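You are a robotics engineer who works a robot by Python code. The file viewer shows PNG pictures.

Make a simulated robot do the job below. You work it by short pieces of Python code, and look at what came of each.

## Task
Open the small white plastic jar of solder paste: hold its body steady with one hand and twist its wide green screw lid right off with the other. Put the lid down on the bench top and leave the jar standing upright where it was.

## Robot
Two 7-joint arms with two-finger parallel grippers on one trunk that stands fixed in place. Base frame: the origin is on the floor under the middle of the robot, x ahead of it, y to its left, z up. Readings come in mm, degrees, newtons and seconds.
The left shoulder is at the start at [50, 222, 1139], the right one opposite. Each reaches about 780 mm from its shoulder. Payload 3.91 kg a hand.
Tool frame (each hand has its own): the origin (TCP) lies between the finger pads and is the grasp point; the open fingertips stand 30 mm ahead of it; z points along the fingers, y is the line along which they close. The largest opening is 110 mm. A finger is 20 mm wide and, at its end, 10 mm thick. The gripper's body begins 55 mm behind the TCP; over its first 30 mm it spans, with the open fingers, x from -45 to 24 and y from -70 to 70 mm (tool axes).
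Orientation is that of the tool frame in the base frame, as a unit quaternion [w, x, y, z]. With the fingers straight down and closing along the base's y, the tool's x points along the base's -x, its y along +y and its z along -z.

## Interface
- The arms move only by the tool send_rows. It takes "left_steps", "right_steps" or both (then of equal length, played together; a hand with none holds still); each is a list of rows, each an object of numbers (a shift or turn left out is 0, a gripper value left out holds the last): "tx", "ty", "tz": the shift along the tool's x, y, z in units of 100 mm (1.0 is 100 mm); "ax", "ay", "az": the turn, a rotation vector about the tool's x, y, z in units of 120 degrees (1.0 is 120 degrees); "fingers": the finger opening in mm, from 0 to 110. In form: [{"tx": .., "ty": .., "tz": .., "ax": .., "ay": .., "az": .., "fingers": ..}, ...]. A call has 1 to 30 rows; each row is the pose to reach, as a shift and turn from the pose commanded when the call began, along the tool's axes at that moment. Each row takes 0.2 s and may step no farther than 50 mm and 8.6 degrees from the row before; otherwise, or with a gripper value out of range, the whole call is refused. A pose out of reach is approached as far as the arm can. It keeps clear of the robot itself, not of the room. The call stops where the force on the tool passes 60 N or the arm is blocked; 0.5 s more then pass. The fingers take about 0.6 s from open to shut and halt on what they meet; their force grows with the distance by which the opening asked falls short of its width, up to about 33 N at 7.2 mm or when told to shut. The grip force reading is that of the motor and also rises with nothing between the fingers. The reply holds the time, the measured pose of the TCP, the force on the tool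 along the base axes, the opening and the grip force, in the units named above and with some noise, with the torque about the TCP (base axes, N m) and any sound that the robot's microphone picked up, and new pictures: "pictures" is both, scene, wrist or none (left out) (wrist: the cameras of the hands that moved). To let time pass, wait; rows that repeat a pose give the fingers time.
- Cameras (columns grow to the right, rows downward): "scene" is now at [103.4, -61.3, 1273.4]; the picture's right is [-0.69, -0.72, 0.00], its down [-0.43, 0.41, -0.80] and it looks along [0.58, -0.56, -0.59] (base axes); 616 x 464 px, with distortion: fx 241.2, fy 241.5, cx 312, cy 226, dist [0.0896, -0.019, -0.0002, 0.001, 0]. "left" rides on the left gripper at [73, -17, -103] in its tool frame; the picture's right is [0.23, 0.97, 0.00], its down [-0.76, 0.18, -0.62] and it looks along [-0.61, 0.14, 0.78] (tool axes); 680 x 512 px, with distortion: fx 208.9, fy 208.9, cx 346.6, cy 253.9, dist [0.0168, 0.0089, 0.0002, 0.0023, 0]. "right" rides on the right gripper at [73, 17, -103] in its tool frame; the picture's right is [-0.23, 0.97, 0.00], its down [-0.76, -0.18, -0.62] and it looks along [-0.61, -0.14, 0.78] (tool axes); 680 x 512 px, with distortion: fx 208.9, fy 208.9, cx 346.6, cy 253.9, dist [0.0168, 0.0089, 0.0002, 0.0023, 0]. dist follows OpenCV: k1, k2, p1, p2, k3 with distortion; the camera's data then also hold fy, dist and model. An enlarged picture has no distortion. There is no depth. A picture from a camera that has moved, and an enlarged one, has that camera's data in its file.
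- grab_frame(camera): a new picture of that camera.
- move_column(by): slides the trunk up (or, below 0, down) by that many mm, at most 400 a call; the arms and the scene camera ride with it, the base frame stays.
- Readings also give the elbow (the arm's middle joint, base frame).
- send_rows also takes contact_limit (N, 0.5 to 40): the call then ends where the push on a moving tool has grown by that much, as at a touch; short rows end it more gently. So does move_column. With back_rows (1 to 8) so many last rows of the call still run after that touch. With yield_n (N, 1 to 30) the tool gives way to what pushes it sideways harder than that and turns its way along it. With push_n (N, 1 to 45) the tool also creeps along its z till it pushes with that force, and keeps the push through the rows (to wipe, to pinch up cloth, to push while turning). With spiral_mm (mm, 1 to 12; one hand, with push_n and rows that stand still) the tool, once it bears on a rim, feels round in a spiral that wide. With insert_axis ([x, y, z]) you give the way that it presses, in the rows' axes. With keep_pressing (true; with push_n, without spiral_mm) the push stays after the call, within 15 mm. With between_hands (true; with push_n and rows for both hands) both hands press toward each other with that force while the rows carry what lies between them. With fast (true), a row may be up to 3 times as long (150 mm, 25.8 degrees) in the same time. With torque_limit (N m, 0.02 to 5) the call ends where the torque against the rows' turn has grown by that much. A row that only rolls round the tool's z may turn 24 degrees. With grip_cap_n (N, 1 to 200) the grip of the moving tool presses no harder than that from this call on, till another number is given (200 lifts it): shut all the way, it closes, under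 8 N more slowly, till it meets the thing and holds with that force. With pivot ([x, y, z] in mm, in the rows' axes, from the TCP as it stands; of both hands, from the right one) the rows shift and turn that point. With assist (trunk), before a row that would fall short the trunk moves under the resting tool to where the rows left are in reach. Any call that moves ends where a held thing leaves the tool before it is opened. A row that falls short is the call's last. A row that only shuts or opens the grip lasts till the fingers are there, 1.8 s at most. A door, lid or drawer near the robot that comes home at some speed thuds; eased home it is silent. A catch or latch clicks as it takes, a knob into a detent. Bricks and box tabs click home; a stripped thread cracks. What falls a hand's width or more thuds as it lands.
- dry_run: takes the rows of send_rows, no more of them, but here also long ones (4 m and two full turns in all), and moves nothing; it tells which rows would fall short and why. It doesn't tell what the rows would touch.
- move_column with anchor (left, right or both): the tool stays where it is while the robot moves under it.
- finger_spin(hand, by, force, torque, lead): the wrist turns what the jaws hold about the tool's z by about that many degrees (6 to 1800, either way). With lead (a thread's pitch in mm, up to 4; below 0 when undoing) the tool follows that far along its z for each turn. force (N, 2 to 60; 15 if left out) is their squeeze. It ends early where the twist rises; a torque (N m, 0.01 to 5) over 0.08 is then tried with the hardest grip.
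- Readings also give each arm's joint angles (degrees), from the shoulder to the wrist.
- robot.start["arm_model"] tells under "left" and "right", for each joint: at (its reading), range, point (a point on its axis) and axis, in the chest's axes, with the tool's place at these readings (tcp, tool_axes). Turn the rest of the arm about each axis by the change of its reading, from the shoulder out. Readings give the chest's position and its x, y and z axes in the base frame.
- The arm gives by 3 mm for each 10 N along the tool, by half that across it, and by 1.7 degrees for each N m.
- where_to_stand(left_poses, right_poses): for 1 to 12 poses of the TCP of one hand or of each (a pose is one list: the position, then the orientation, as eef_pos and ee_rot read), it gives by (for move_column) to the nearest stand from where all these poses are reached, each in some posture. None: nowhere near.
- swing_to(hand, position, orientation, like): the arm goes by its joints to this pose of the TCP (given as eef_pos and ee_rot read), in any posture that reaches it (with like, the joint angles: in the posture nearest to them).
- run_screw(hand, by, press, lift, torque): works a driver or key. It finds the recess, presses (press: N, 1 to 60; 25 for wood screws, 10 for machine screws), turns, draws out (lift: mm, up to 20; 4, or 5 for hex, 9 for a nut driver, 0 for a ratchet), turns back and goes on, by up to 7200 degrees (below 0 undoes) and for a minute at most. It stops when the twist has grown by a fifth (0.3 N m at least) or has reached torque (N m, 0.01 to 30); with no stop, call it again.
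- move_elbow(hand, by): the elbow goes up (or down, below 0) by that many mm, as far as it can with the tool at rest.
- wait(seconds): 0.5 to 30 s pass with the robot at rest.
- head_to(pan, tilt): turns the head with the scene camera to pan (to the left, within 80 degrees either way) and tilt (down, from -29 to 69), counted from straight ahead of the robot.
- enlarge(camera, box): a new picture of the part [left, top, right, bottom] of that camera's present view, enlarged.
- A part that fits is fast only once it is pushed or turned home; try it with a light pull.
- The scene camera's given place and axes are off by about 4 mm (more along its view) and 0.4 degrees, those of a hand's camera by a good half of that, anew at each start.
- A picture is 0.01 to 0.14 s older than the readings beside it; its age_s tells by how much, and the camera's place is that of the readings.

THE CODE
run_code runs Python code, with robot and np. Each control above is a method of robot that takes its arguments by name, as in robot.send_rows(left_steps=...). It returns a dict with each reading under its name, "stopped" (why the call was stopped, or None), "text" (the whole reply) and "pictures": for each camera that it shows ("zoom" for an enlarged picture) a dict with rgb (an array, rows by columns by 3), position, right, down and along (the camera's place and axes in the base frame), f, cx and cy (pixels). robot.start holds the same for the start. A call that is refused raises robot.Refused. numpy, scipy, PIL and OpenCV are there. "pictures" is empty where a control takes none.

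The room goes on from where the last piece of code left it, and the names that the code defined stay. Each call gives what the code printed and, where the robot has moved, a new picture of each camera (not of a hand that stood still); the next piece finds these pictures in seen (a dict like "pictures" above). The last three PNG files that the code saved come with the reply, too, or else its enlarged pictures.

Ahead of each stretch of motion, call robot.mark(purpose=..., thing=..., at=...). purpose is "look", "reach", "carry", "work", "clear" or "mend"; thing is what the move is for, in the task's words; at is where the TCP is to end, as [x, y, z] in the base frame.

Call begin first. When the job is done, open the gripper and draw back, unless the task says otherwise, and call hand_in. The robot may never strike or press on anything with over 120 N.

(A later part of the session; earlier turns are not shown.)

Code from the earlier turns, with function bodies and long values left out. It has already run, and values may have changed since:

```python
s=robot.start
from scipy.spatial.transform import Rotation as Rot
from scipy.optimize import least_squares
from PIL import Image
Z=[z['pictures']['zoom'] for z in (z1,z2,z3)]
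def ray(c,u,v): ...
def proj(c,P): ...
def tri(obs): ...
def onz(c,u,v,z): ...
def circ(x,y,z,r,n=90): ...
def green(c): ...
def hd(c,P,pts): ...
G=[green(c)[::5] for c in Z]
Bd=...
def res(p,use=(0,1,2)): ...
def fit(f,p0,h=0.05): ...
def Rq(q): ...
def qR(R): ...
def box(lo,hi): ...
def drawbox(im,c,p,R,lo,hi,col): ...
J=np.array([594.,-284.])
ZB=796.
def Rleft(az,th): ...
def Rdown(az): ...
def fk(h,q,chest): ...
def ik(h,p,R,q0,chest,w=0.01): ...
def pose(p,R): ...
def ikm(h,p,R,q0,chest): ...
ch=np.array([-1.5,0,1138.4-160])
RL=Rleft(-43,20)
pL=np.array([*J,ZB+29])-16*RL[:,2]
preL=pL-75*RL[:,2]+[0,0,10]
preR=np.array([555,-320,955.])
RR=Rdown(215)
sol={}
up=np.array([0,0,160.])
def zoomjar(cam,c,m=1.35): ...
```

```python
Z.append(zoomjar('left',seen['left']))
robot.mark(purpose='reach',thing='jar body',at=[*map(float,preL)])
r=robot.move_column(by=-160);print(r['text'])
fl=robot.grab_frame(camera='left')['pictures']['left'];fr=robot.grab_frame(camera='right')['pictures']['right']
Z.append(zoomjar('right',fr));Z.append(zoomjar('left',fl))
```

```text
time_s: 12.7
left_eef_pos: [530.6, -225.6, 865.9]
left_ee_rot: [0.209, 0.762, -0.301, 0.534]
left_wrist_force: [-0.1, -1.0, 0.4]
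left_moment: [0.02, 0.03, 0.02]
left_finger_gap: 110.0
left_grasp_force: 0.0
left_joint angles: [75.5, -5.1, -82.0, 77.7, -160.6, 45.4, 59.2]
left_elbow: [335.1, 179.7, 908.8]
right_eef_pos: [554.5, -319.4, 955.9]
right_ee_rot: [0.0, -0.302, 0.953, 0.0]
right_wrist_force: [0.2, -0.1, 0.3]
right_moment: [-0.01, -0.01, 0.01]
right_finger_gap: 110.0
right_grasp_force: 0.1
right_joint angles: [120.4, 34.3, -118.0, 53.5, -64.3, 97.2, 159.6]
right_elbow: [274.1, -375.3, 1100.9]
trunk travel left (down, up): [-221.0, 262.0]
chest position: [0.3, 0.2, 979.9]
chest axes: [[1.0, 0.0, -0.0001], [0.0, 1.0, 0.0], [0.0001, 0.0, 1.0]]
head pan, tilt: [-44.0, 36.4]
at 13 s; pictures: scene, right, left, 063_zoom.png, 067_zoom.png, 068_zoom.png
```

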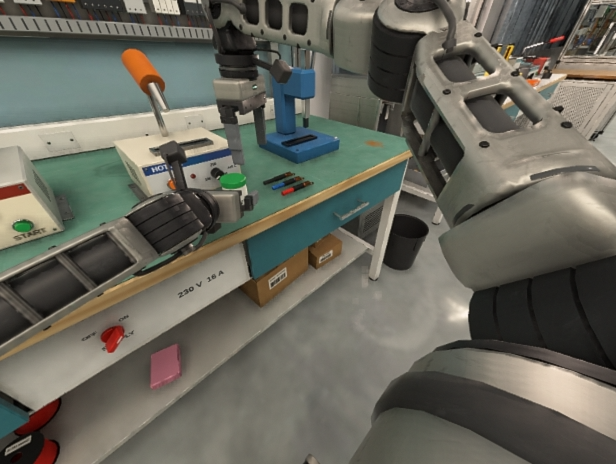

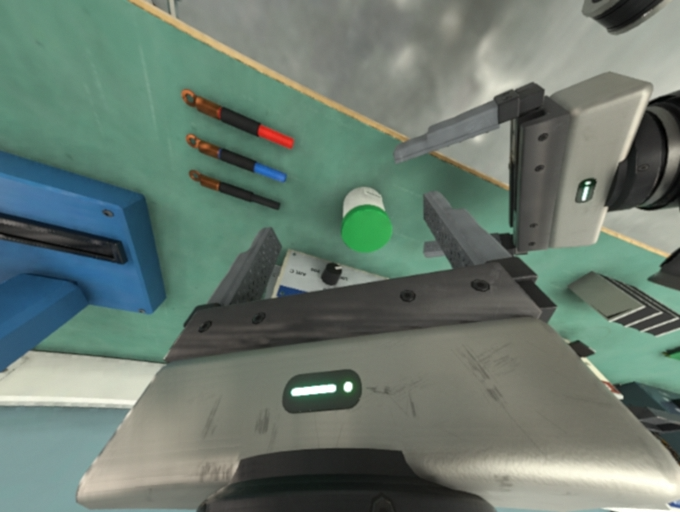

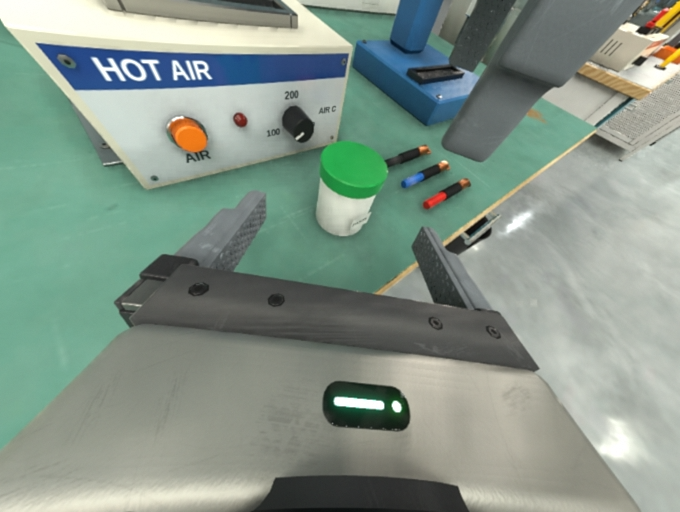

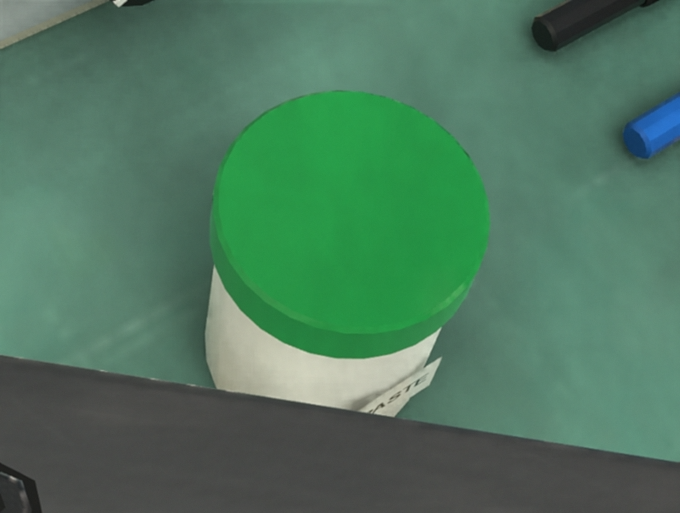

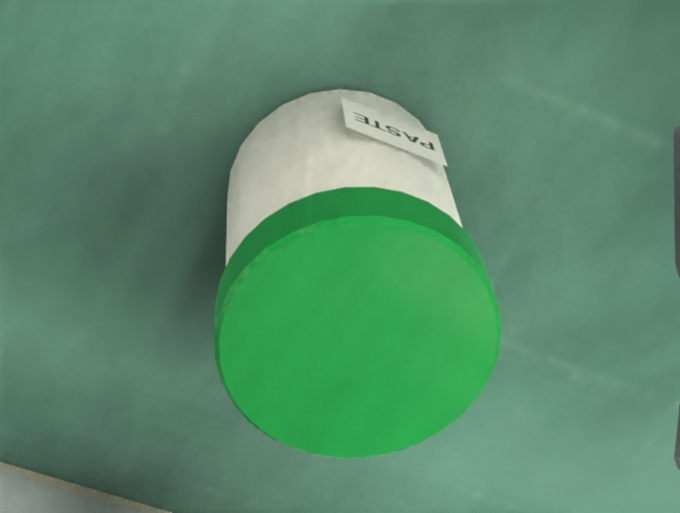

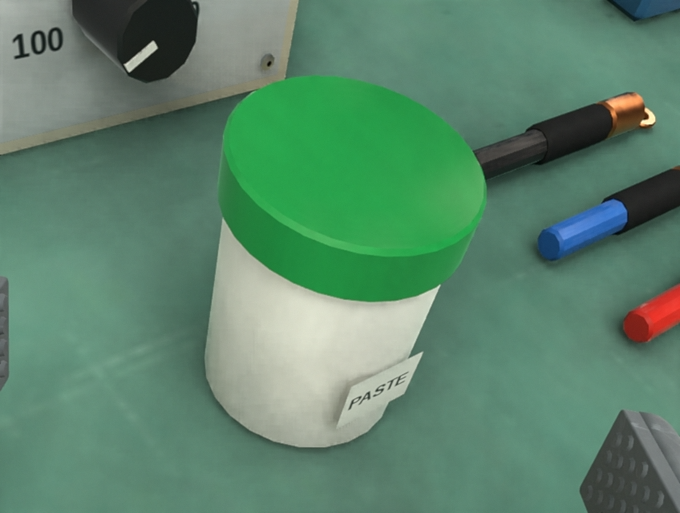

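```python
names=['scene','right','left','right','left','right','left']
G=G[:3]+[green(c)[::8] for c in Z[3:]]
Bd=Bd[:3]+[np.array([[244,230],[246,200],[257,170],[275,146],[298,129],[325,119],[438,195]],float),
 np.array([[212,280],[208,315],[206,350],[212,378],[437,338]],float),
 np.array([[226,250],[227,210],[231,168],[243,140],[263,117],[295,99],[340,89],[375,94],[450,185],[459,215]],float),
 np.array([[220,235],[213,295],[206,355],[210,385],[228,412],[260,436],[310,447],[350,441],[375,425],[432,303],[418,336]],float)]
def adj(c,e):
    M=np.stack([c['right'],c['down'],c['along']],1)
    M2=M@Rot.from_rotvec(np.radians(e[3:]*0.1)).as_matrix()
    d=dict(c);d['position']=c['position']+M@e[:3];d['right'],d['down'],d['along']=M2.T
    return d
idx={'scene':7,'right':13,'left':19}
def res2(p):
    x,y,zt,hl,rl,zb,rb=p[:7];out=[]
    for i,c in enumerate(Z):
        c=adj(c,p[idx[names[i]]:idx[names[i]]+6]);c['position']=c['position']+p[25+3*i:28+3*i]
        out.append(hd(c,np.vstack([circ(x,y,zt,rl-0.8),circ(x,y,zt-0.8,rl),circ(x,y,zt-hl,rl)]),G[i])*0.4)
        out.append(hd(c,np.vstack([circ(x,y,zt-hl,rb),circ(x,y,zb,rb)]),Bd[i])*0.6)
    out+= [p[7:13]/3,p[13:25]/1.6,p[25:]/0.5]
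    return np.concatenate(out)
f=fit(res2,[594,-284,863,12.4,27.5,795,26]+[0]*(18+3*len(Z)))
print(f.x[:7].round(1),f.x[7:25].round(1),np.sqrt(np.mean(f.fun**2)))
print(np.sqrt(np.diag(np.linalg.inv(f.jac.T@f.jac)))[:7].round(1))
z8=robot.enlarge(camera='scene',box=[130,120,290,260])
```

```text
[ 592.4 -283.7  865.9   14.    27.1  797.7   26. ] [ 0.3  4.4  1.4 -2.1  0.9 -1.5 -1.8 -1.2 -1.1  0.8  0.2  0.7  2.1 -0.5
  0.4  1.2 -1.9  1.2] 1.4788628620990725
[0.8 0.6 1.1 0.2 0.1 1.2 0.1]
at 13 s; pictures: 070_zoom.png
```

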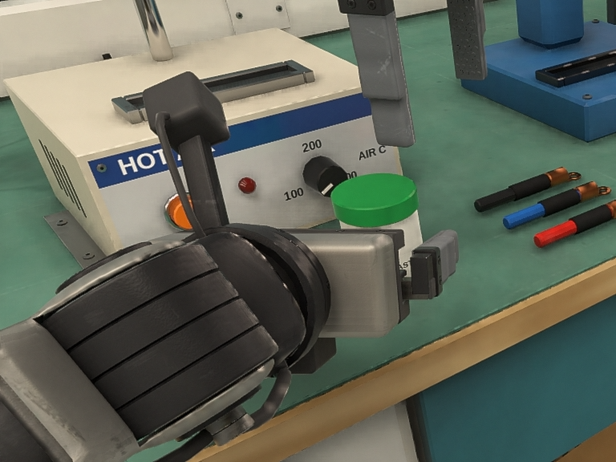

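```python
def fit(f,p0,h=0.05):
    def jac(p):
        return np.stack([(f(p+h*e)-f(p-h*e))/(2*h) for e in np.eye(len(p))],1)
    return least_squares(f,np.array(p0,float),jac=jac,loss='cauchy',f_scale=1.5)
f=fit(res2,f.x)
print(f.x[:7].round(1),f.x[7:25].round(1),np.median(abs(f.fun)))
J=f.x[:2].copy();ZT=f.x[2];ZB=f.x[5]
cmd={'left':(preL.copy(),RL.copy()),'right':(preR.copy(),RR.copy())}
def rows(h,poses,base=None):
    p0,R0=base or cmd[h];out=[]
    for p,R,g in poses:
        t=R0.T@(p-p0)/100;a=np.degrees(Rot.from_matrix(R0.T@R).as_rotvec())/120
        d=dict(zip(('tx','ty','tz','ax','ay','az'),map(float,[*t,*a])))
        if g is not None:d['fingers']=float(g)
        out.append(d)
    return out
sm=lambda t:t*t*(3-2*t)
pL=np.array([*J,ZB+28])-15*RL[:,2]
PL=[(preL+(pL-preL)*sm(t),RL,110-35*min(1,t*1.5)) for t in np.linspace(0,1,9)[1:]]
print(pL,robot.dry_run(left_steps=rows('left',PL))['text'])
pR=np.array([*J,ZT+19])
print(robot.dry_run(right_steps=rows('right',[(pR+[0,0,35],RR,70),(pR,RR,70)]+[(pR,Rdown(215+a),70) for a in (80,160,240,310)]+[(pR+[0,0,35],Rdown(525),70)]))['text'])
```

```text
[ 591.8 -282.   867.5   13.    27.3  800.4   25.9] [-0.7  4.9  2.7 -1.2  0.2 -1.3 -0.3 -0.9 -1.5 -0.   1.   0.4  0.5 -1.4
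  1.  -0.2 -0.6 -0.2] 0.19240362571368297
[ 581.52133743 -272.40656335  833.53369243] every row is in reach
right hand would fall short: row 5, 6, 7 (row 5: joint 3, 7 at its end (1 is at the shoulder); short by 1.0 mm and 100.0 degrees; another posture of the arm reaches the last pose; with assist the robot looks for a place from which the rows are in reach)
at 13 s; pictures: scene
```

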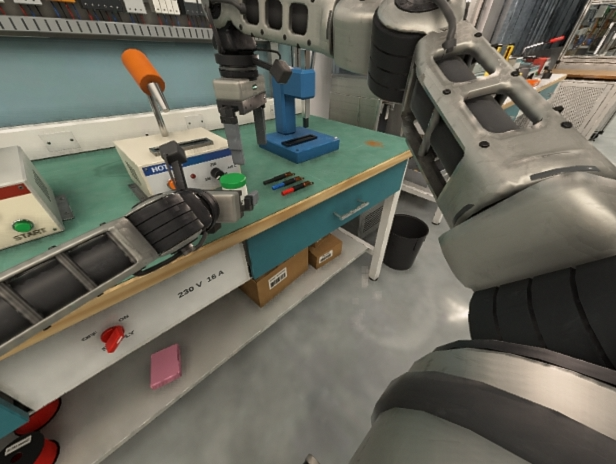

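```python
pL=np.array([*J,ZB+26.5])-15*RL[:,2]
PL=[(preL+(pL-preL)*sm(t),RL,110-42*t) for t in np.linspace(0,1,9)[1:]]
robot.mark(purpose='reach',thing='jar body',at=[*map(float,pL)])
r=robot.send_rows(left_steps=rows('left',PL));print(r['text'])
cmd['left']=(pL.copy(),RL.copy())
fl=robot.grab_frame(camera='left')['pictures']['left']
za=robot.enlarge(camera='left',box=[250,130,450,280])['pictures']['zoom']
zb_=robot.enlarge(camera='right',box=[305,150,455,265])['pictures']['zoom']
```

```text
time_s: 14.6
left_eef_pos: [581.2, -272.3, 832.9]
left_ee_rot: [0.21, 0.762, -0.301, 0.533]
left_wrist_force: [-0.5, 1.3, -0.3]
left_moment: [-0.03, 0.01, -0.02]
left_finger_gap: 68.2
left_grasp_force: 0.1
left_joint angles: [75.1, -19.5, -83.5, 46.7, -156.4, 29.0, 52.6]
left_elbow: [313.1, 102.9, 911.1]
right_eef_pos: [554.4, -319.4, 955.4]
right_ee_rot: [0.0, -0.302, 0.953, 0.0]
right_wrist_force: [0.3, 0.0, -0.4]
right_moment: [0.02, 0.01, 0.0]
right_finger_gap: 110.0
right_grasp_force: 0.0
right_joint angles: [120.4, 34.3, -118.0, 53.6, -64.4, 97.1, 159.7]
right_elbow: [274.1, -375.3, 1100.9]
left joints allow a turn about the tool's z of: [270.0, -140.0]
trunk travel left (down, up): [-221.0, 262.0]
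chest position: [0.2, 0.2, 979.9]
chest axes: [[1.0, 0.0, -0.0001], [0.0, 1.0, 0.0001], [0.0001, -0.0001, 1.0]]
head pan, tilt: [-44.0, 36.4]
at 15 s; pictures: scene, left, 076_zoom.png, 077_zoom.png
```

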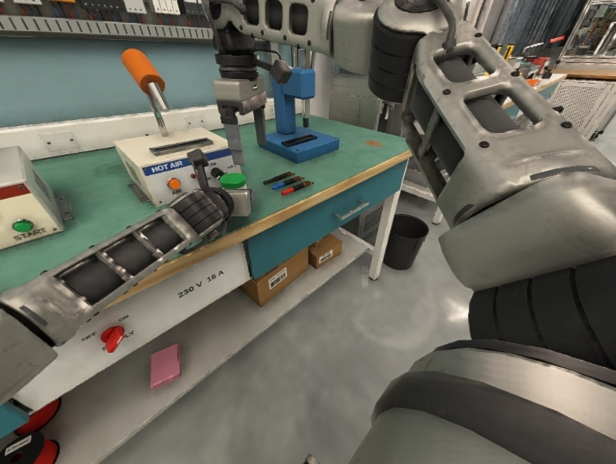

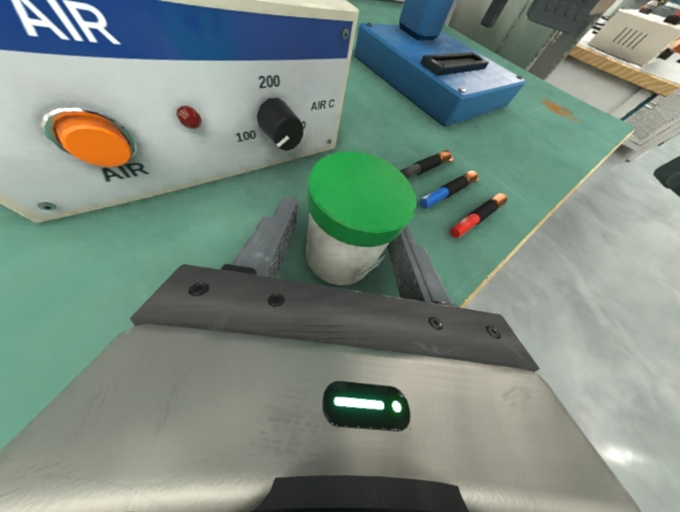

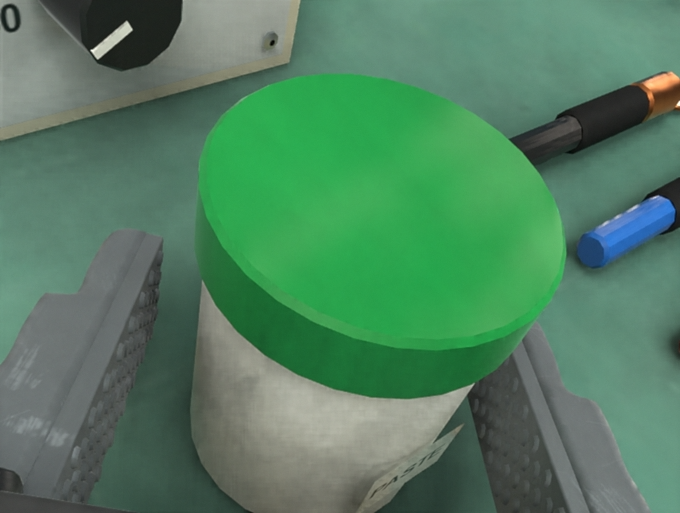

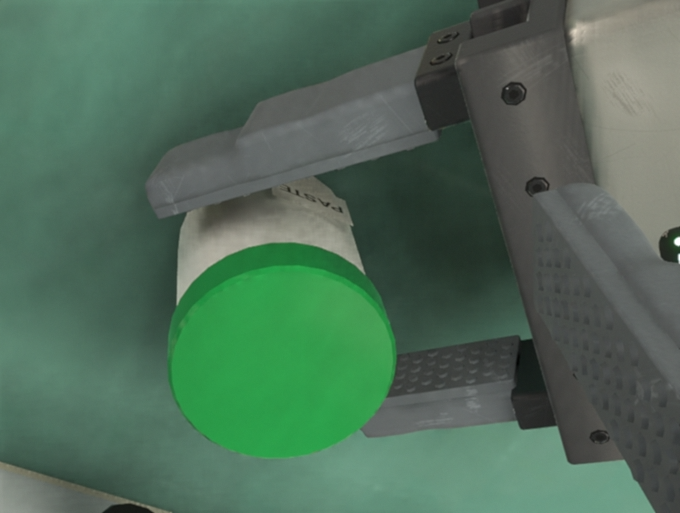

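```python
r=robot.send_rows(left_steps=[{'fingers':0}]);print(r['text'])
hov=np.array([*J,ZT+30+8])
PR=[]
for t in np.linspace(0,1,8)[1:]:
    p=preR+(hov-preR)*np.array([sm(min(1,t*1.15)),sm(min(1,t*1.15)),sm(t)])
    PR.append((p,RR,110-44*min(1,t*1.5)))
robot.mark(purpose='reach',thing='green screw lid',at=[*map(float,hov)])
r=robot.send_rows(right_steps=rows('right',PR));print(r['text'])
cmd['right']=(hov.copy(),RR.copy())
za=robot.enlarge(camera='left',box=[230,80,500,285])['pictures']['zoom']
zb_=robot.enlarge(camera='right',box=[250,120,450,270])['pictures']['zoom']
zc=robot.enlarge(camera='scene',box=[130,80,330,230])['pictures']['zoom']
```

```text
time_s: 15.6
left_eef_pos: [581.1, -272.3, 833.2]
left_ee_rot: [0.21, 0.762, -0.301, 0.533]
left_wrist_force: [0.5, -0.3, -0.5]
left_mean force: [0.08, 0.17, 0.1]
left_moment: [-0.02, 0.04, -0.05]
left_finger_gap: 50.5
left_grasp_force: 33.1
left_joint angles: [75.1, -19.5, -83.5, 46.7, -156.3, 29.0, 52.5]
left_elbow: [313.1, 102.9, 911.1]
right_eef_pos: [554.4, -319.4, 955.4]
right_ee_rot: [0.0, -0.302, 0.953, 0.0]
right_wrist_force: [0.9, 0.2, -0.2]
right_mean force: [-0.04, -0.11, -0.03]
right_moment: [0.02, 0.02, 0.01]
right_finger_gap: 110.0
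right_grasp_force: 0.1
right_joint angles: [120.4, 34.3, -118.0, 53.6, -64.4, 97.1, 159.7]
right_elbow: [274.1, -375.3, 1100.9]
left joints allow a turn about the tool's z of: [270.0, -140.0]
trunk travel left (down, up): [-221.0, 262.0]
chest position: [0.2, 0.2, 979.9]
chest axes: [[1.0, 0.0, 0.0], [0.0, 1.0, 0.0], [0.0, 0.0, 1.0]]
head pan, tilt: [-44.0, 36.4]
time_s: 17.3
left_eef_pos: [581.1, -272.3, 833.2]
left_ee_rot: [0.21, 0.762, -0.301, 0.533]
left_wrist_force: [-0.5, -0.4, 0.0]
left_moment: [-0.03, 0.03, 0.03]
left_finger_gap: 50.5
left_grasp_force: 32.9
left_joint angles: [75.1, -19.5, -83.5, 46.8, -156.3, 29.0, 52.6]
left_elbow: [313.1, 102.9, 911.1]
right_eef_pos: [591.5, -280.5, 905.5]
right_ee_rot: [0.0, -0.303, 0.953, 0.001]
right_wrist_force: [-0.6, 0.8, 0.7]
right_moment: [0.02, 0.01, -0.01]
right_finger_gap: 66.0
right_grasp_force: 0.0
right_joint angles: [111.8, 25.8, -117.2, 44.2, -64.0, 92.6, 159.2]
right_elbow: [308.9, -336.6, 1072.8]
right joints allow a turn about the tool's z of: [10.0, -330.0]
trunk travel left (down, up): [-221.0, 262.0]
chest position: [0.2, 0.2, 979.9]
chest axes: [[1.0, 0.0, 0.0], [0.0, 1.0, 0.0], [0.0, 0.0, 1.0]]
head pan, tilt: [-44.0, 36.4]
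at 17 s; pictures: scene, right, left, 081_zoom.png, 082_zoom.png, 083_zoom.png
```

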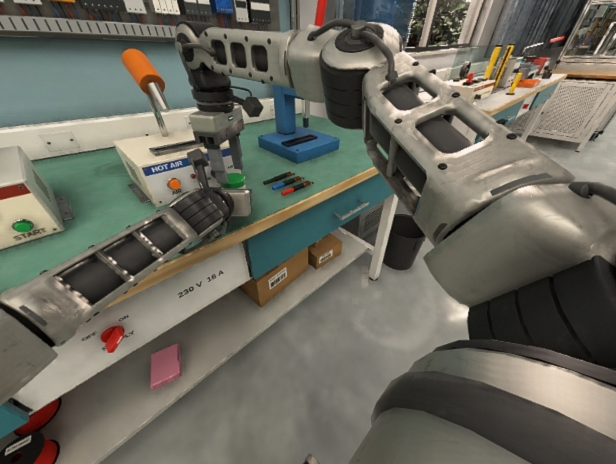

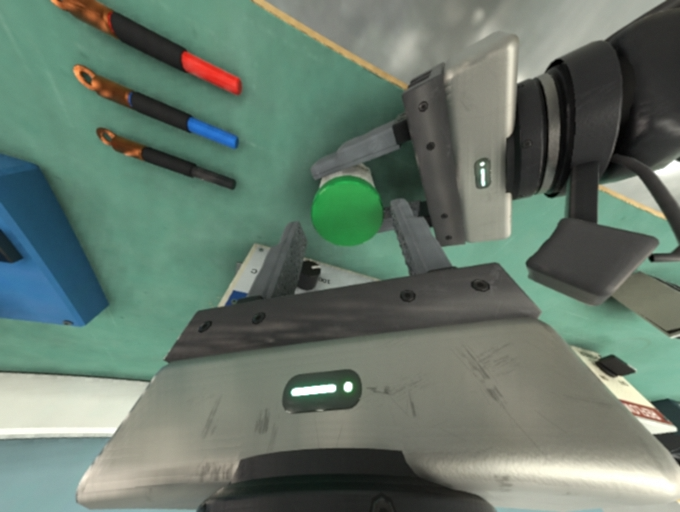

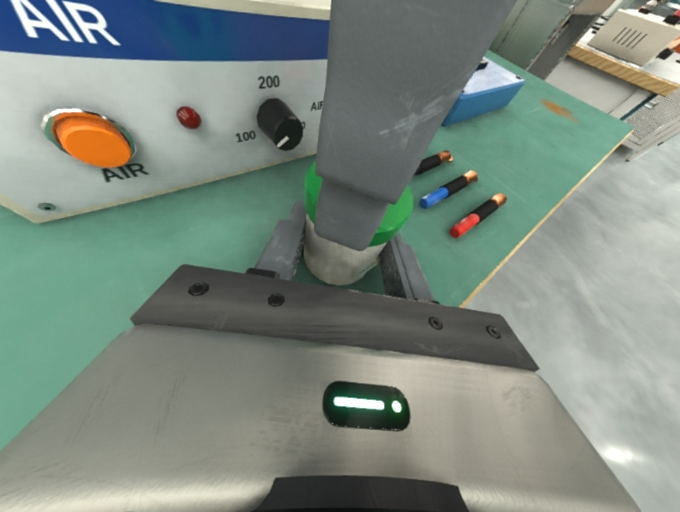

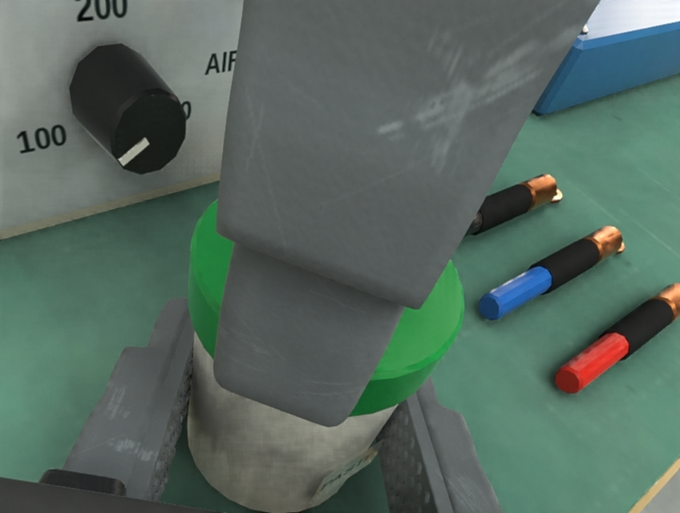

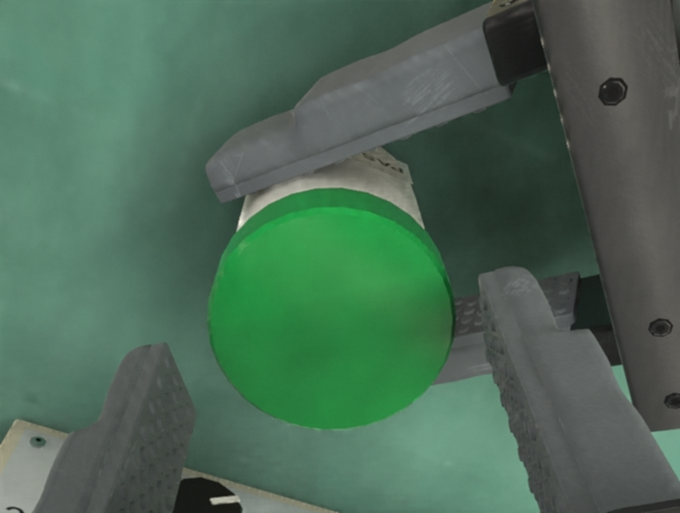

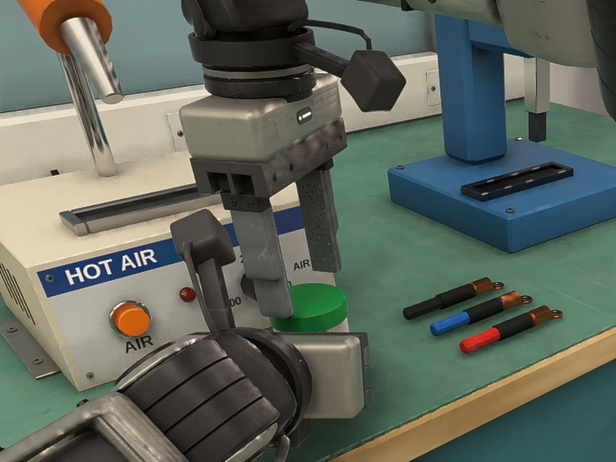

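```python
ER=f.x[13:19];EL=f.x[19:25];ES=f.x[7:13]
cR=adj(zb_,ER);cL=adj(za,EL);cS=adj(zc,ES)
g=green(zb_)[::5]
lid=lambda x,y,zt:np.vstack([circ(x,y,zt,26.5),circ(x,y,zt-0.8,27.3),circ(x,y,zt-13,27.3)])
f2=fit(lambda p:hd(cR,lid(*p),g),[*J,ZT]);print(f2.x)
f3=fit(lambda p:hd(cR,lid(*p,ZT),g),[*J]);print(f3.x)
gl=np.array([[191,250],[189,280],[195,325],[205,212],[464,295],[460,330],[435,370],[400,400],[365,413]],float)
f4=fit(lambda p:hd(cL,lid(*p,ZT),gl),[*J]);print(f4.x)
p=np.array(r['right_eef_pos']);R=Rq(r['right_ee_rot'])
ims=[]
for c in (cR,cL):
    im=c['rgb'].copy()
    drawbox(im,c,p,R,[-10,33,0],[10,43,30],(255,255,0));drawbox(im,c,p,R,[-10,-43,0],[10,-33,30],(255,255,0))
    ims.append(im[:510])
Image.fromarray(np.hstack(ims)).save('o.png')
print('left cam',za['position'],np.linalg.norm(za['position'][:2]-J))
print([onz(adj(seen['right'],ER),527,265,z) for z in (930,945,960)])
```

```text
[ 592.26557895 -280.4144049   865.62329898]
[ 591.6150569  -280.63774197]
[ 591.57483908 -280.86866288]
left cam [ 540.4 -210.9  936. ] 87.76700522950345
[array([ 551.5, -201.6,  930. ]), array([ 545.5, -222.4,  945. ]), array([ 539.5, -243.2,  960. ])]
at 17 s; pictures: o.png
```

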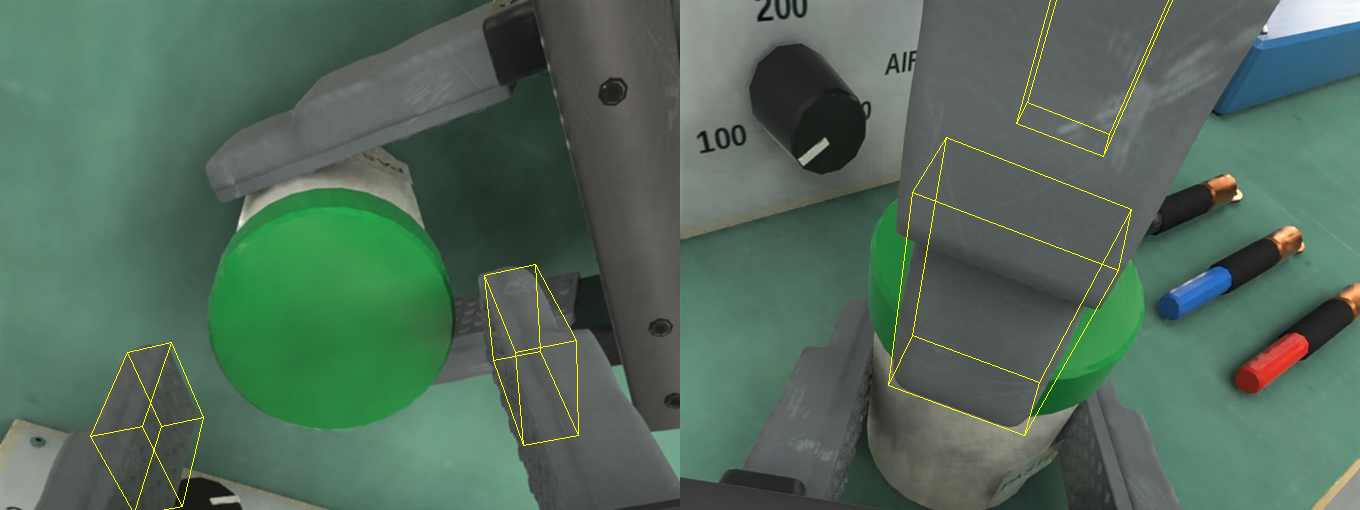

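```python
def show(r):
    print(r['stopped'],r['time_s'])
    for h in ('left','right'):
        print(' ',h,r[h+'_eef_pos'],r[h+'_ee_rot'],'F',r.get(h+'_mean force',r[h+'_wrist_force']),'M',r[h+'_moment'],'gap',r[h+'_finger_gap'],r[h+'_grasp_force'],'j7',r[h+'_joint angles'][6])
    print('\n'.join(l for l in r['text'].split('\n') if not l.startswith(('left_','right_','chest','head','trunk','time'))))
robot.mark(purpose='reach',thing='green screw lid',at=[591.6,-280.6,885.0])
r=robot.send_rows(right_steps=[{'tz':0.205*sm(t)} for t in (0.25,0.5,0.75,1)]+[{'tz':0.205,'fingers':0}]);show(r)
za=robot.enlarge(camera='left',box=[230,80,500,285])['pictures']['zoom']
zb_=robot.enlarge(camera='right',box=[250,140,450,290])['pictures']['zoom']
zc=robot.enlarge(camera='scene',box=[160,110,310,225])['pictures']['zoom']
```

```text
None 19.3
  left [581.5, -272.7, 833.2] [0.21, 0.762, -0.301, 0.533] F [1.9, -0.7, 0.1] M [-0.03, -0.01, 0.0] gap 50.5 33.5 j7 52.5
  right [591.5, -280.7, 885.4] [-0.002, -0.303, 0.953, 0.004] F [-1.7, 2.0, 0.6] M [0.02, 0.05, 0.01] gap 54.7 32.8 j7 160.0
right joints allow a turn about the tool's z of: [10.0, -330.0]
at 19 s; pictures: scene, right, 086_zoom.png, 087_zoom.png, 088_zoom.png
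```

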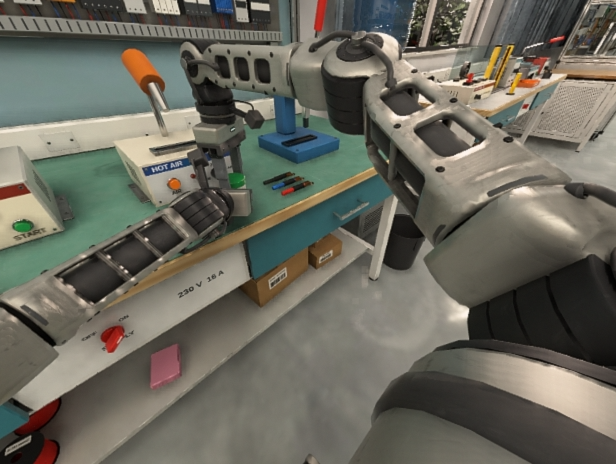

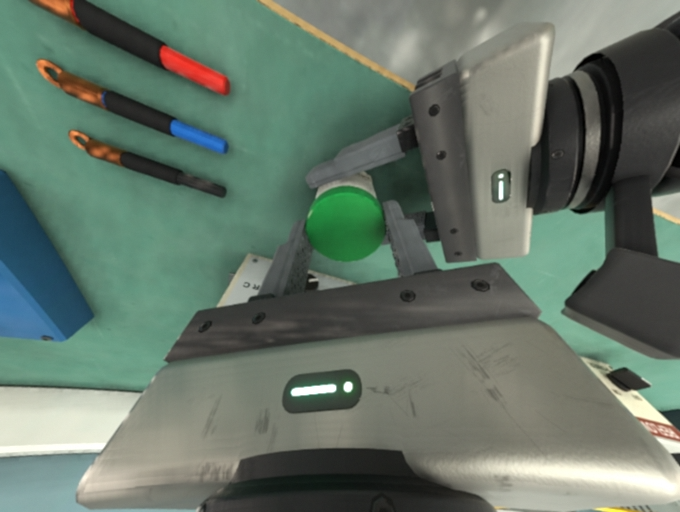

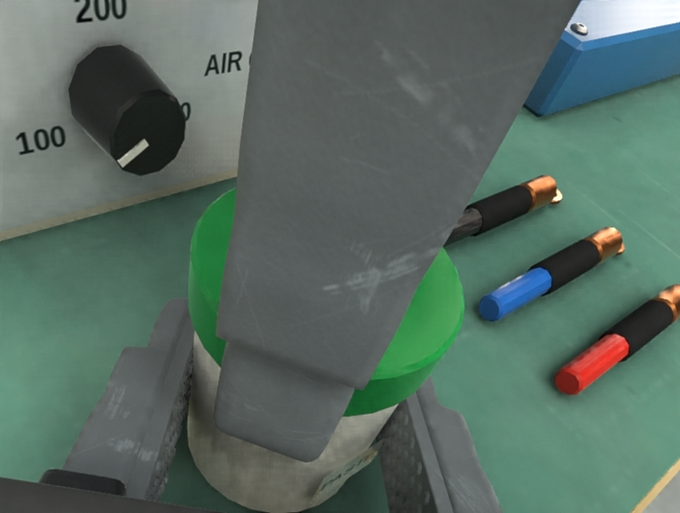

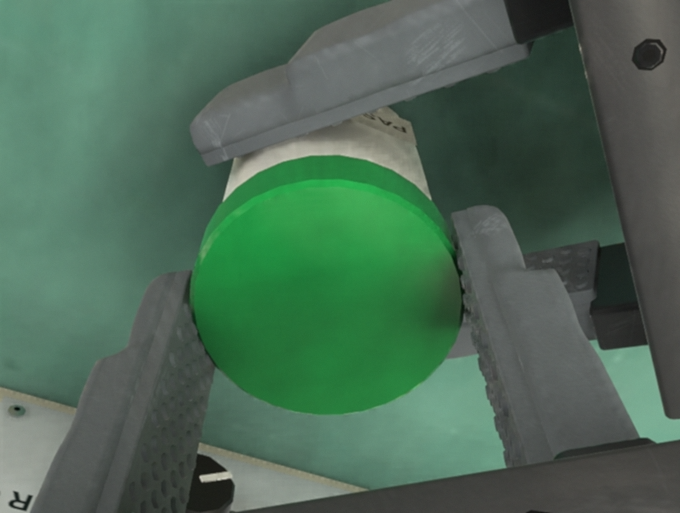

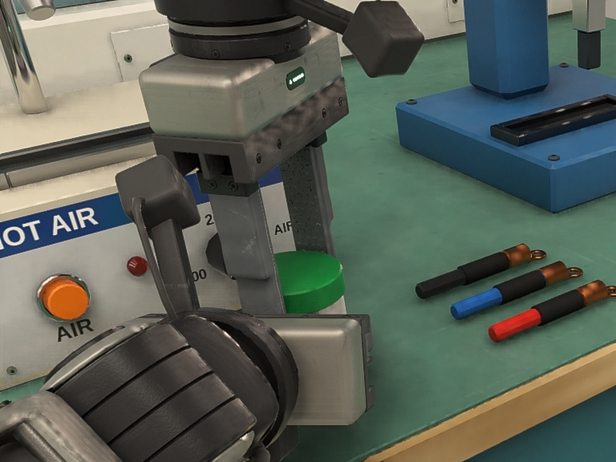

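```python
robot.mark(purpose='work',thing='green screw lid',at=[591.6,-280.6,886.0])
angs=[3,8,15,23,31,39,47,55,63,71,79,87,95,103,111,119]
r=robot.send_rows(right_steps=[{'az':-a/120,'tz':-0.03*a/360} for a in angs],torque_limit=2.0);show(r)
za=robot.enlarge(camera='left',box=[230,80,500,285])['pictures']['zoom']
zb_=robot.enlarge(camera='right',box=[250,140,450,290])['pictures']['zoom']
zc=robot.enlarge(camera='scene',box=[160,100,310,215])['pictures']['zoom']
```

```text
None 23.7
  left [580.9, -272.3, 833.2] [0.21, 0.763, -0.301, 0.533] F [-1.4, 0.1, -0.6] M [-0.03, 0.03, 0.06] gap 50.3 32.5 j7 52.7
  right [592.9, -281.6, 885.5] [0.001, 0.975, -0.223, 0.001] F [1.0, 0.3, 0.7] M [0.02, -0.02, -0.06] gap 53.7 30.2 j7 42.6
right joints allow a turn about the tool's z of: [130.0, -210.0]
at 24 s; pictures: scene, right, 091_zoom.png, 092_zoom.png, 093_zoom.png
```

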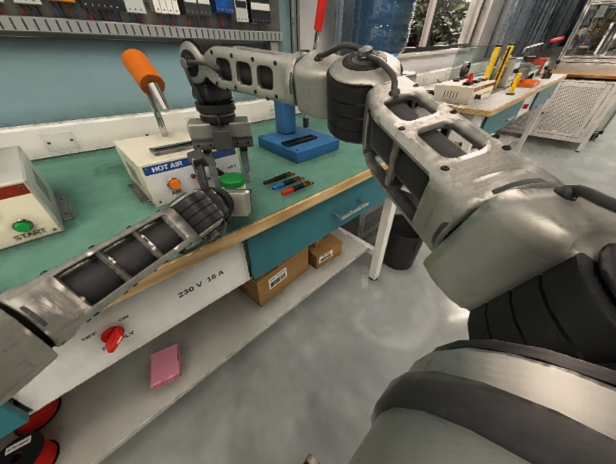

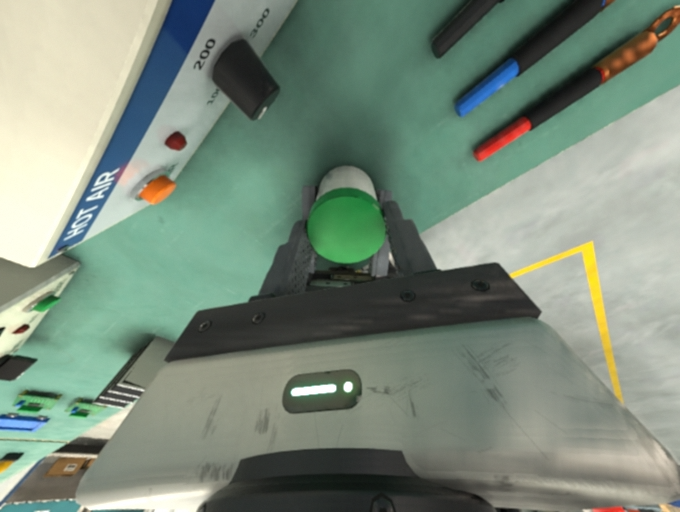

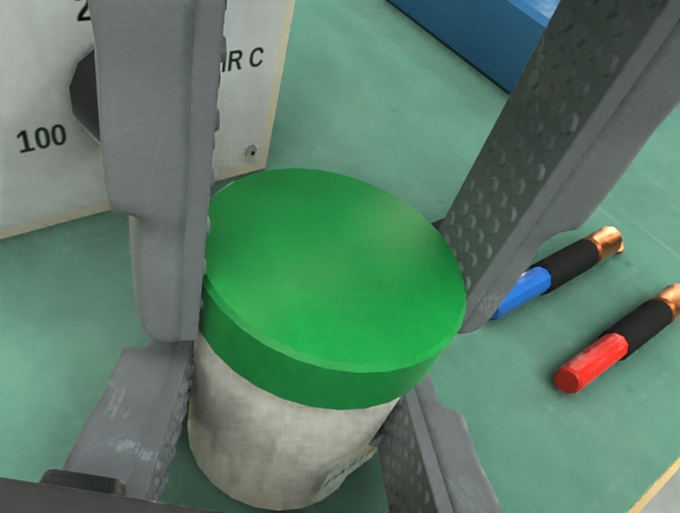

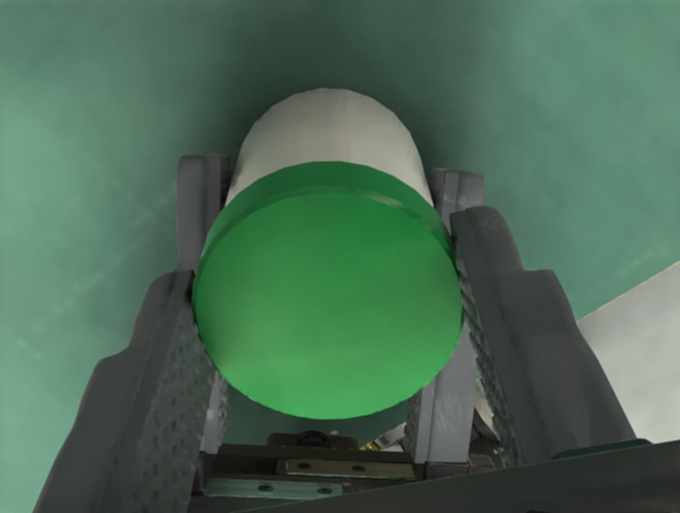

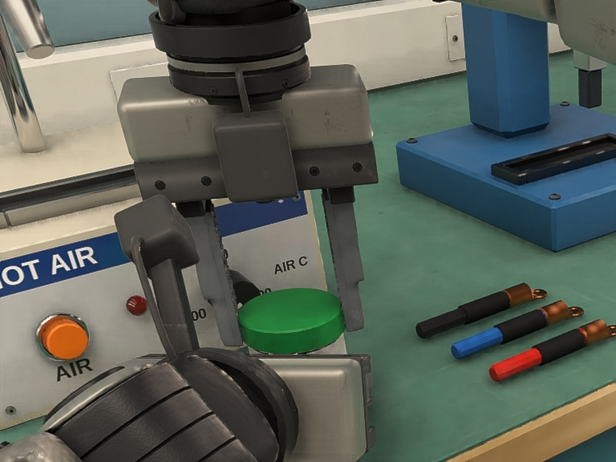

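```python
cS=adj(zc,ES)
print([onz(cS,157,193,z) for z in (955,965,975,985)])
angs=[10,25,42,59,76,93,110,127,141]
robot.mark(purpose='work',thing='green screw lid',at=[591.6,-280.6,888.0])
r=robot.send_rows(right_steps=[{'az':-a/120,'tz':-0.02*a/141} for a in angs],torque_limit=0.5);show(r)
za=robot.enlarge(camera='left',box=[230,80,500,285])['pictures']['zoom']
zb_=robot.enlarge(camera='right',box=[250,140,450,290])['pictures']['zoom']
zc=robot.enlarge(camera='scene',box=[140,90,300,215])['pictures']['zoom']
```

```text
[array([ 566.5, -219.6,  955. ]), array([ 536.3, -209.2,  965. ]), array([ 506.2, -198.8,  975. ]), array([ 476. , -188.4,  985. ])]
None 26.0
  left [581.5, -272.8, 833.3] [0.209, 0.763, -0.3, 0.532] F [2.0, -1.8, 1.7] M [0.06, 0.01, 0.01] gap 50.3 32.5 j7 52.3
  right [592.0, -281.6, 888.8] [-0.003, 0.535, 0.845, 0.001] F [-2.3, 2.2, 0.2] M [0.0, 0.0, -0.05] gap 53.7 30.5 j7 -98.2
right joints allow a turn about the tool's z of: [270.0, -70.0]
at 26 s; pictures: scene, right, 096_zoom.png, 097_zoom.png, 098_zoom.png
```

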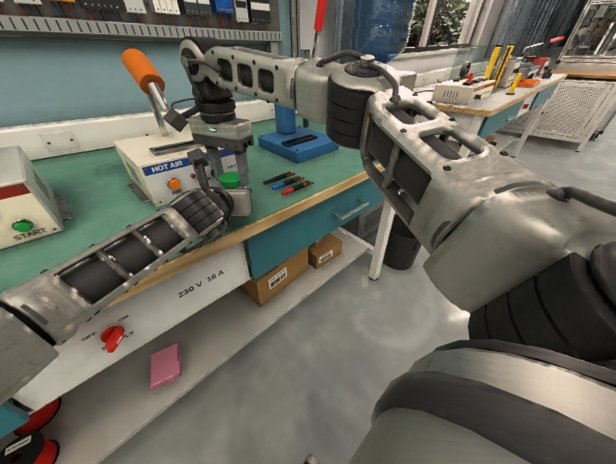

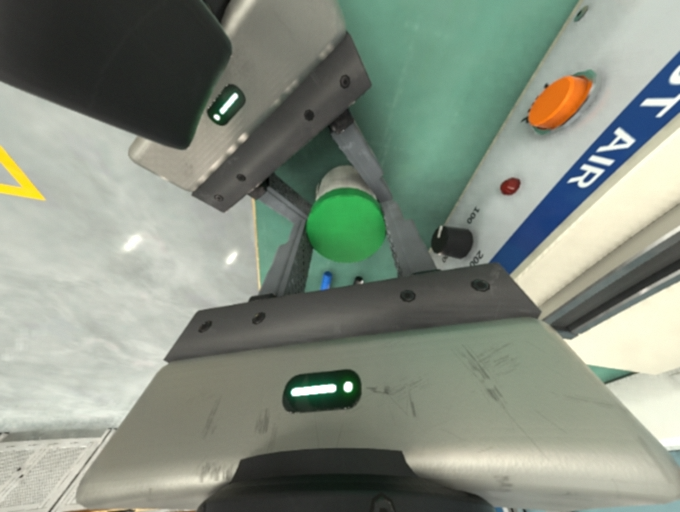

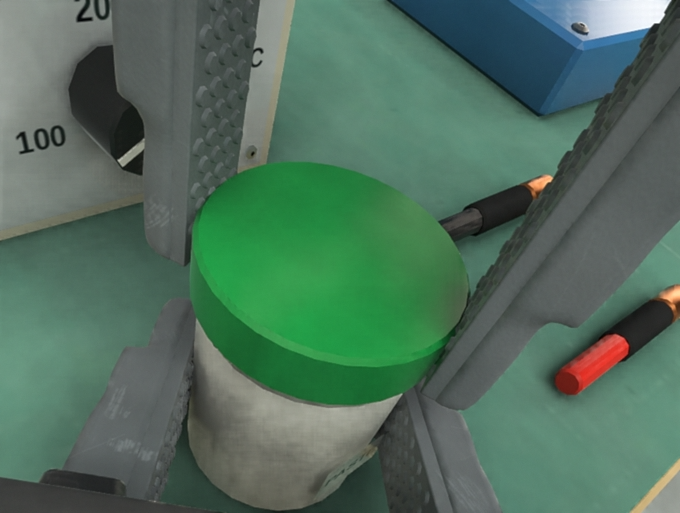

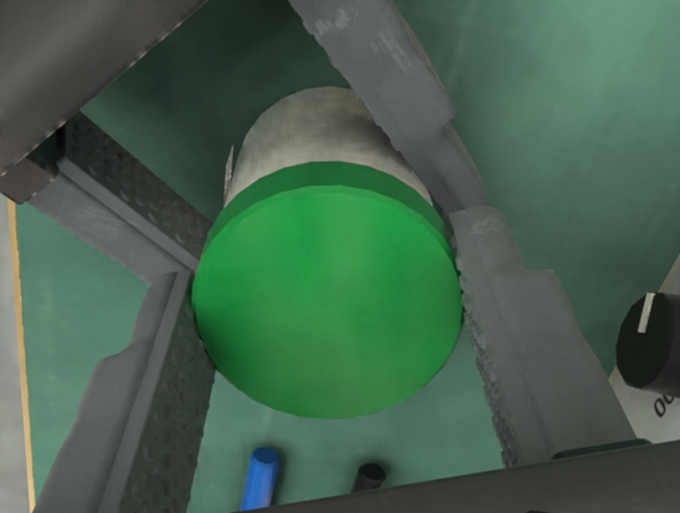

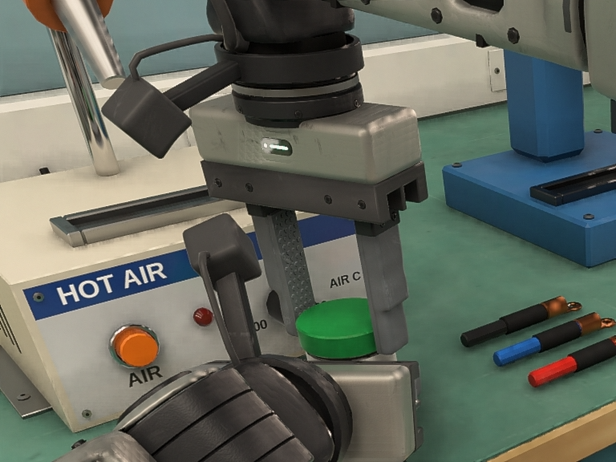

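```python
angs=[8,19,31,43,55,64]
robot.mark(purpose='work',thing='green screw lid',at=[591.6,-280.6,891.0])
r=robot.send_rows(right_steps=[{'az':-a/120,'tz':-0.025*(a/64)**2} for a in angs],torque_limit=0.5);show(r)
za=robot.enlarge(camera='left',box=[230,80,500,285])['pictures']['zoom']
zc=robot.enlarge(camera='scene',box=[185,140,285,215])['pictures']['zoom']
```

```text
None 27.7
  left [581.3, -272.3, 833.3] [0.21, 0.762, -0.301, 0.534] F [-0.2, 0.0, 0.8] M [-0.08, -0.09, 0.02] gap 50.6 32.7 j7 52.6
  right [592.0, -282.1, 890.5] [0.0, 0.01, 1.0, 0.001] F [-0.4, 0.6, 0.5] M [0.0, 0.01, 0.03] gap 54.0 31.0 j7 -161.6
right joints allow a turn about the tool's z of: [340.0, -10.0]
at 28 s; pictures: scene, right, 101_zoom.png, 102_zoom.png
```

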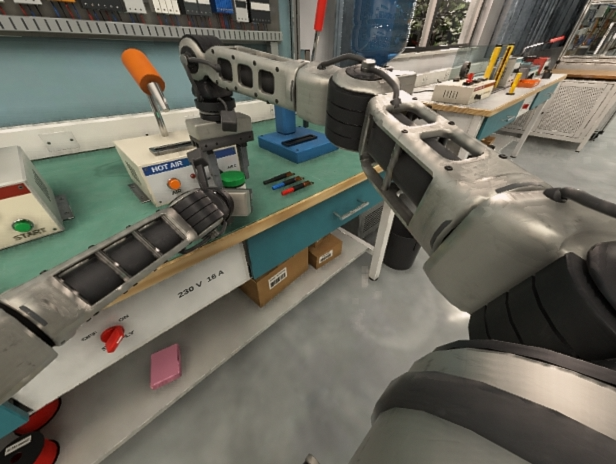

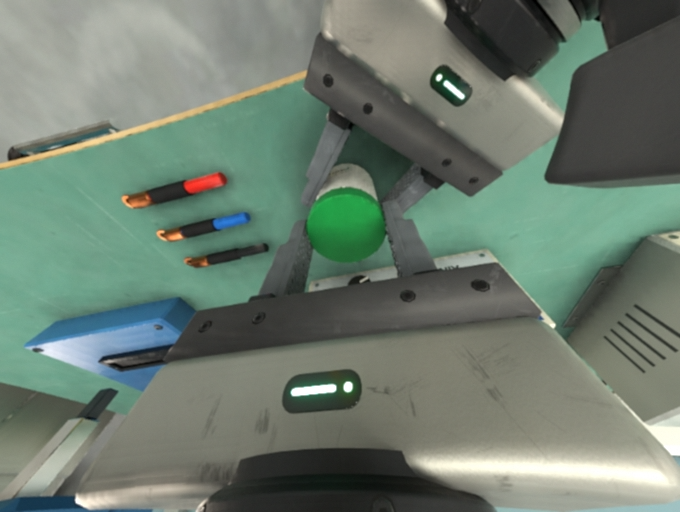

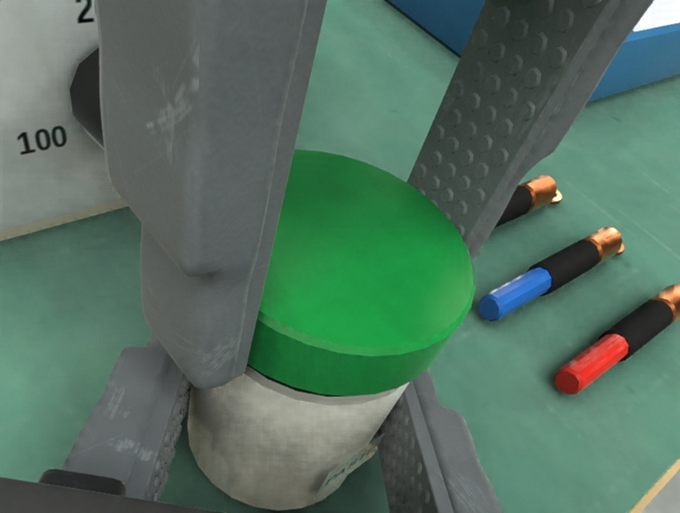

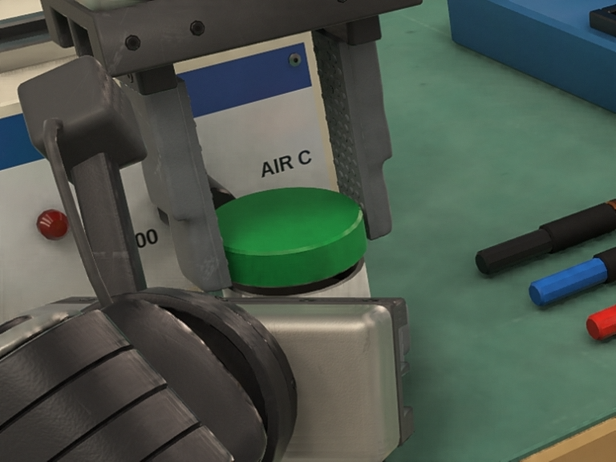

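```python
robot.mark(purpose='carry',thing='green screw lid',at=[592,-282,915.0])
r=robot.send_rows(right_steps=[{'tz':-d/100} for d in (4,9,14,19,24)],contact_limit=6);show(r)
za=robot.enlarge(camera='left',box=[230,80,500,285])['pictures']['zoom']
zc=robot.enlarge(camera='scene',box=[185,140,285,215])['pictures']['zoom']
```

```text
None 29.1
  left [581.2, -272.3, 833.3] [0.209, 0.763, -0.301, 0.533] F [0.0, -0.6, 1.2] M [-0.06, -0.04, -0.01] gap 50.3 32.6 j7 52.7
  right [591.2, -281.3, 913.8] [0.001, 0.009, 1.0, 0.002] F [-0.2, -0.6, -0.2] M [0.0, 0.03, -0.01] gap 53.7 31.1 j7 -163.0
right joints allow a turn about the tool's z of: [340.0, -10.0]
at 29 s; pictures: scene, right, 105_zoom.png, 106_zoom.png
```

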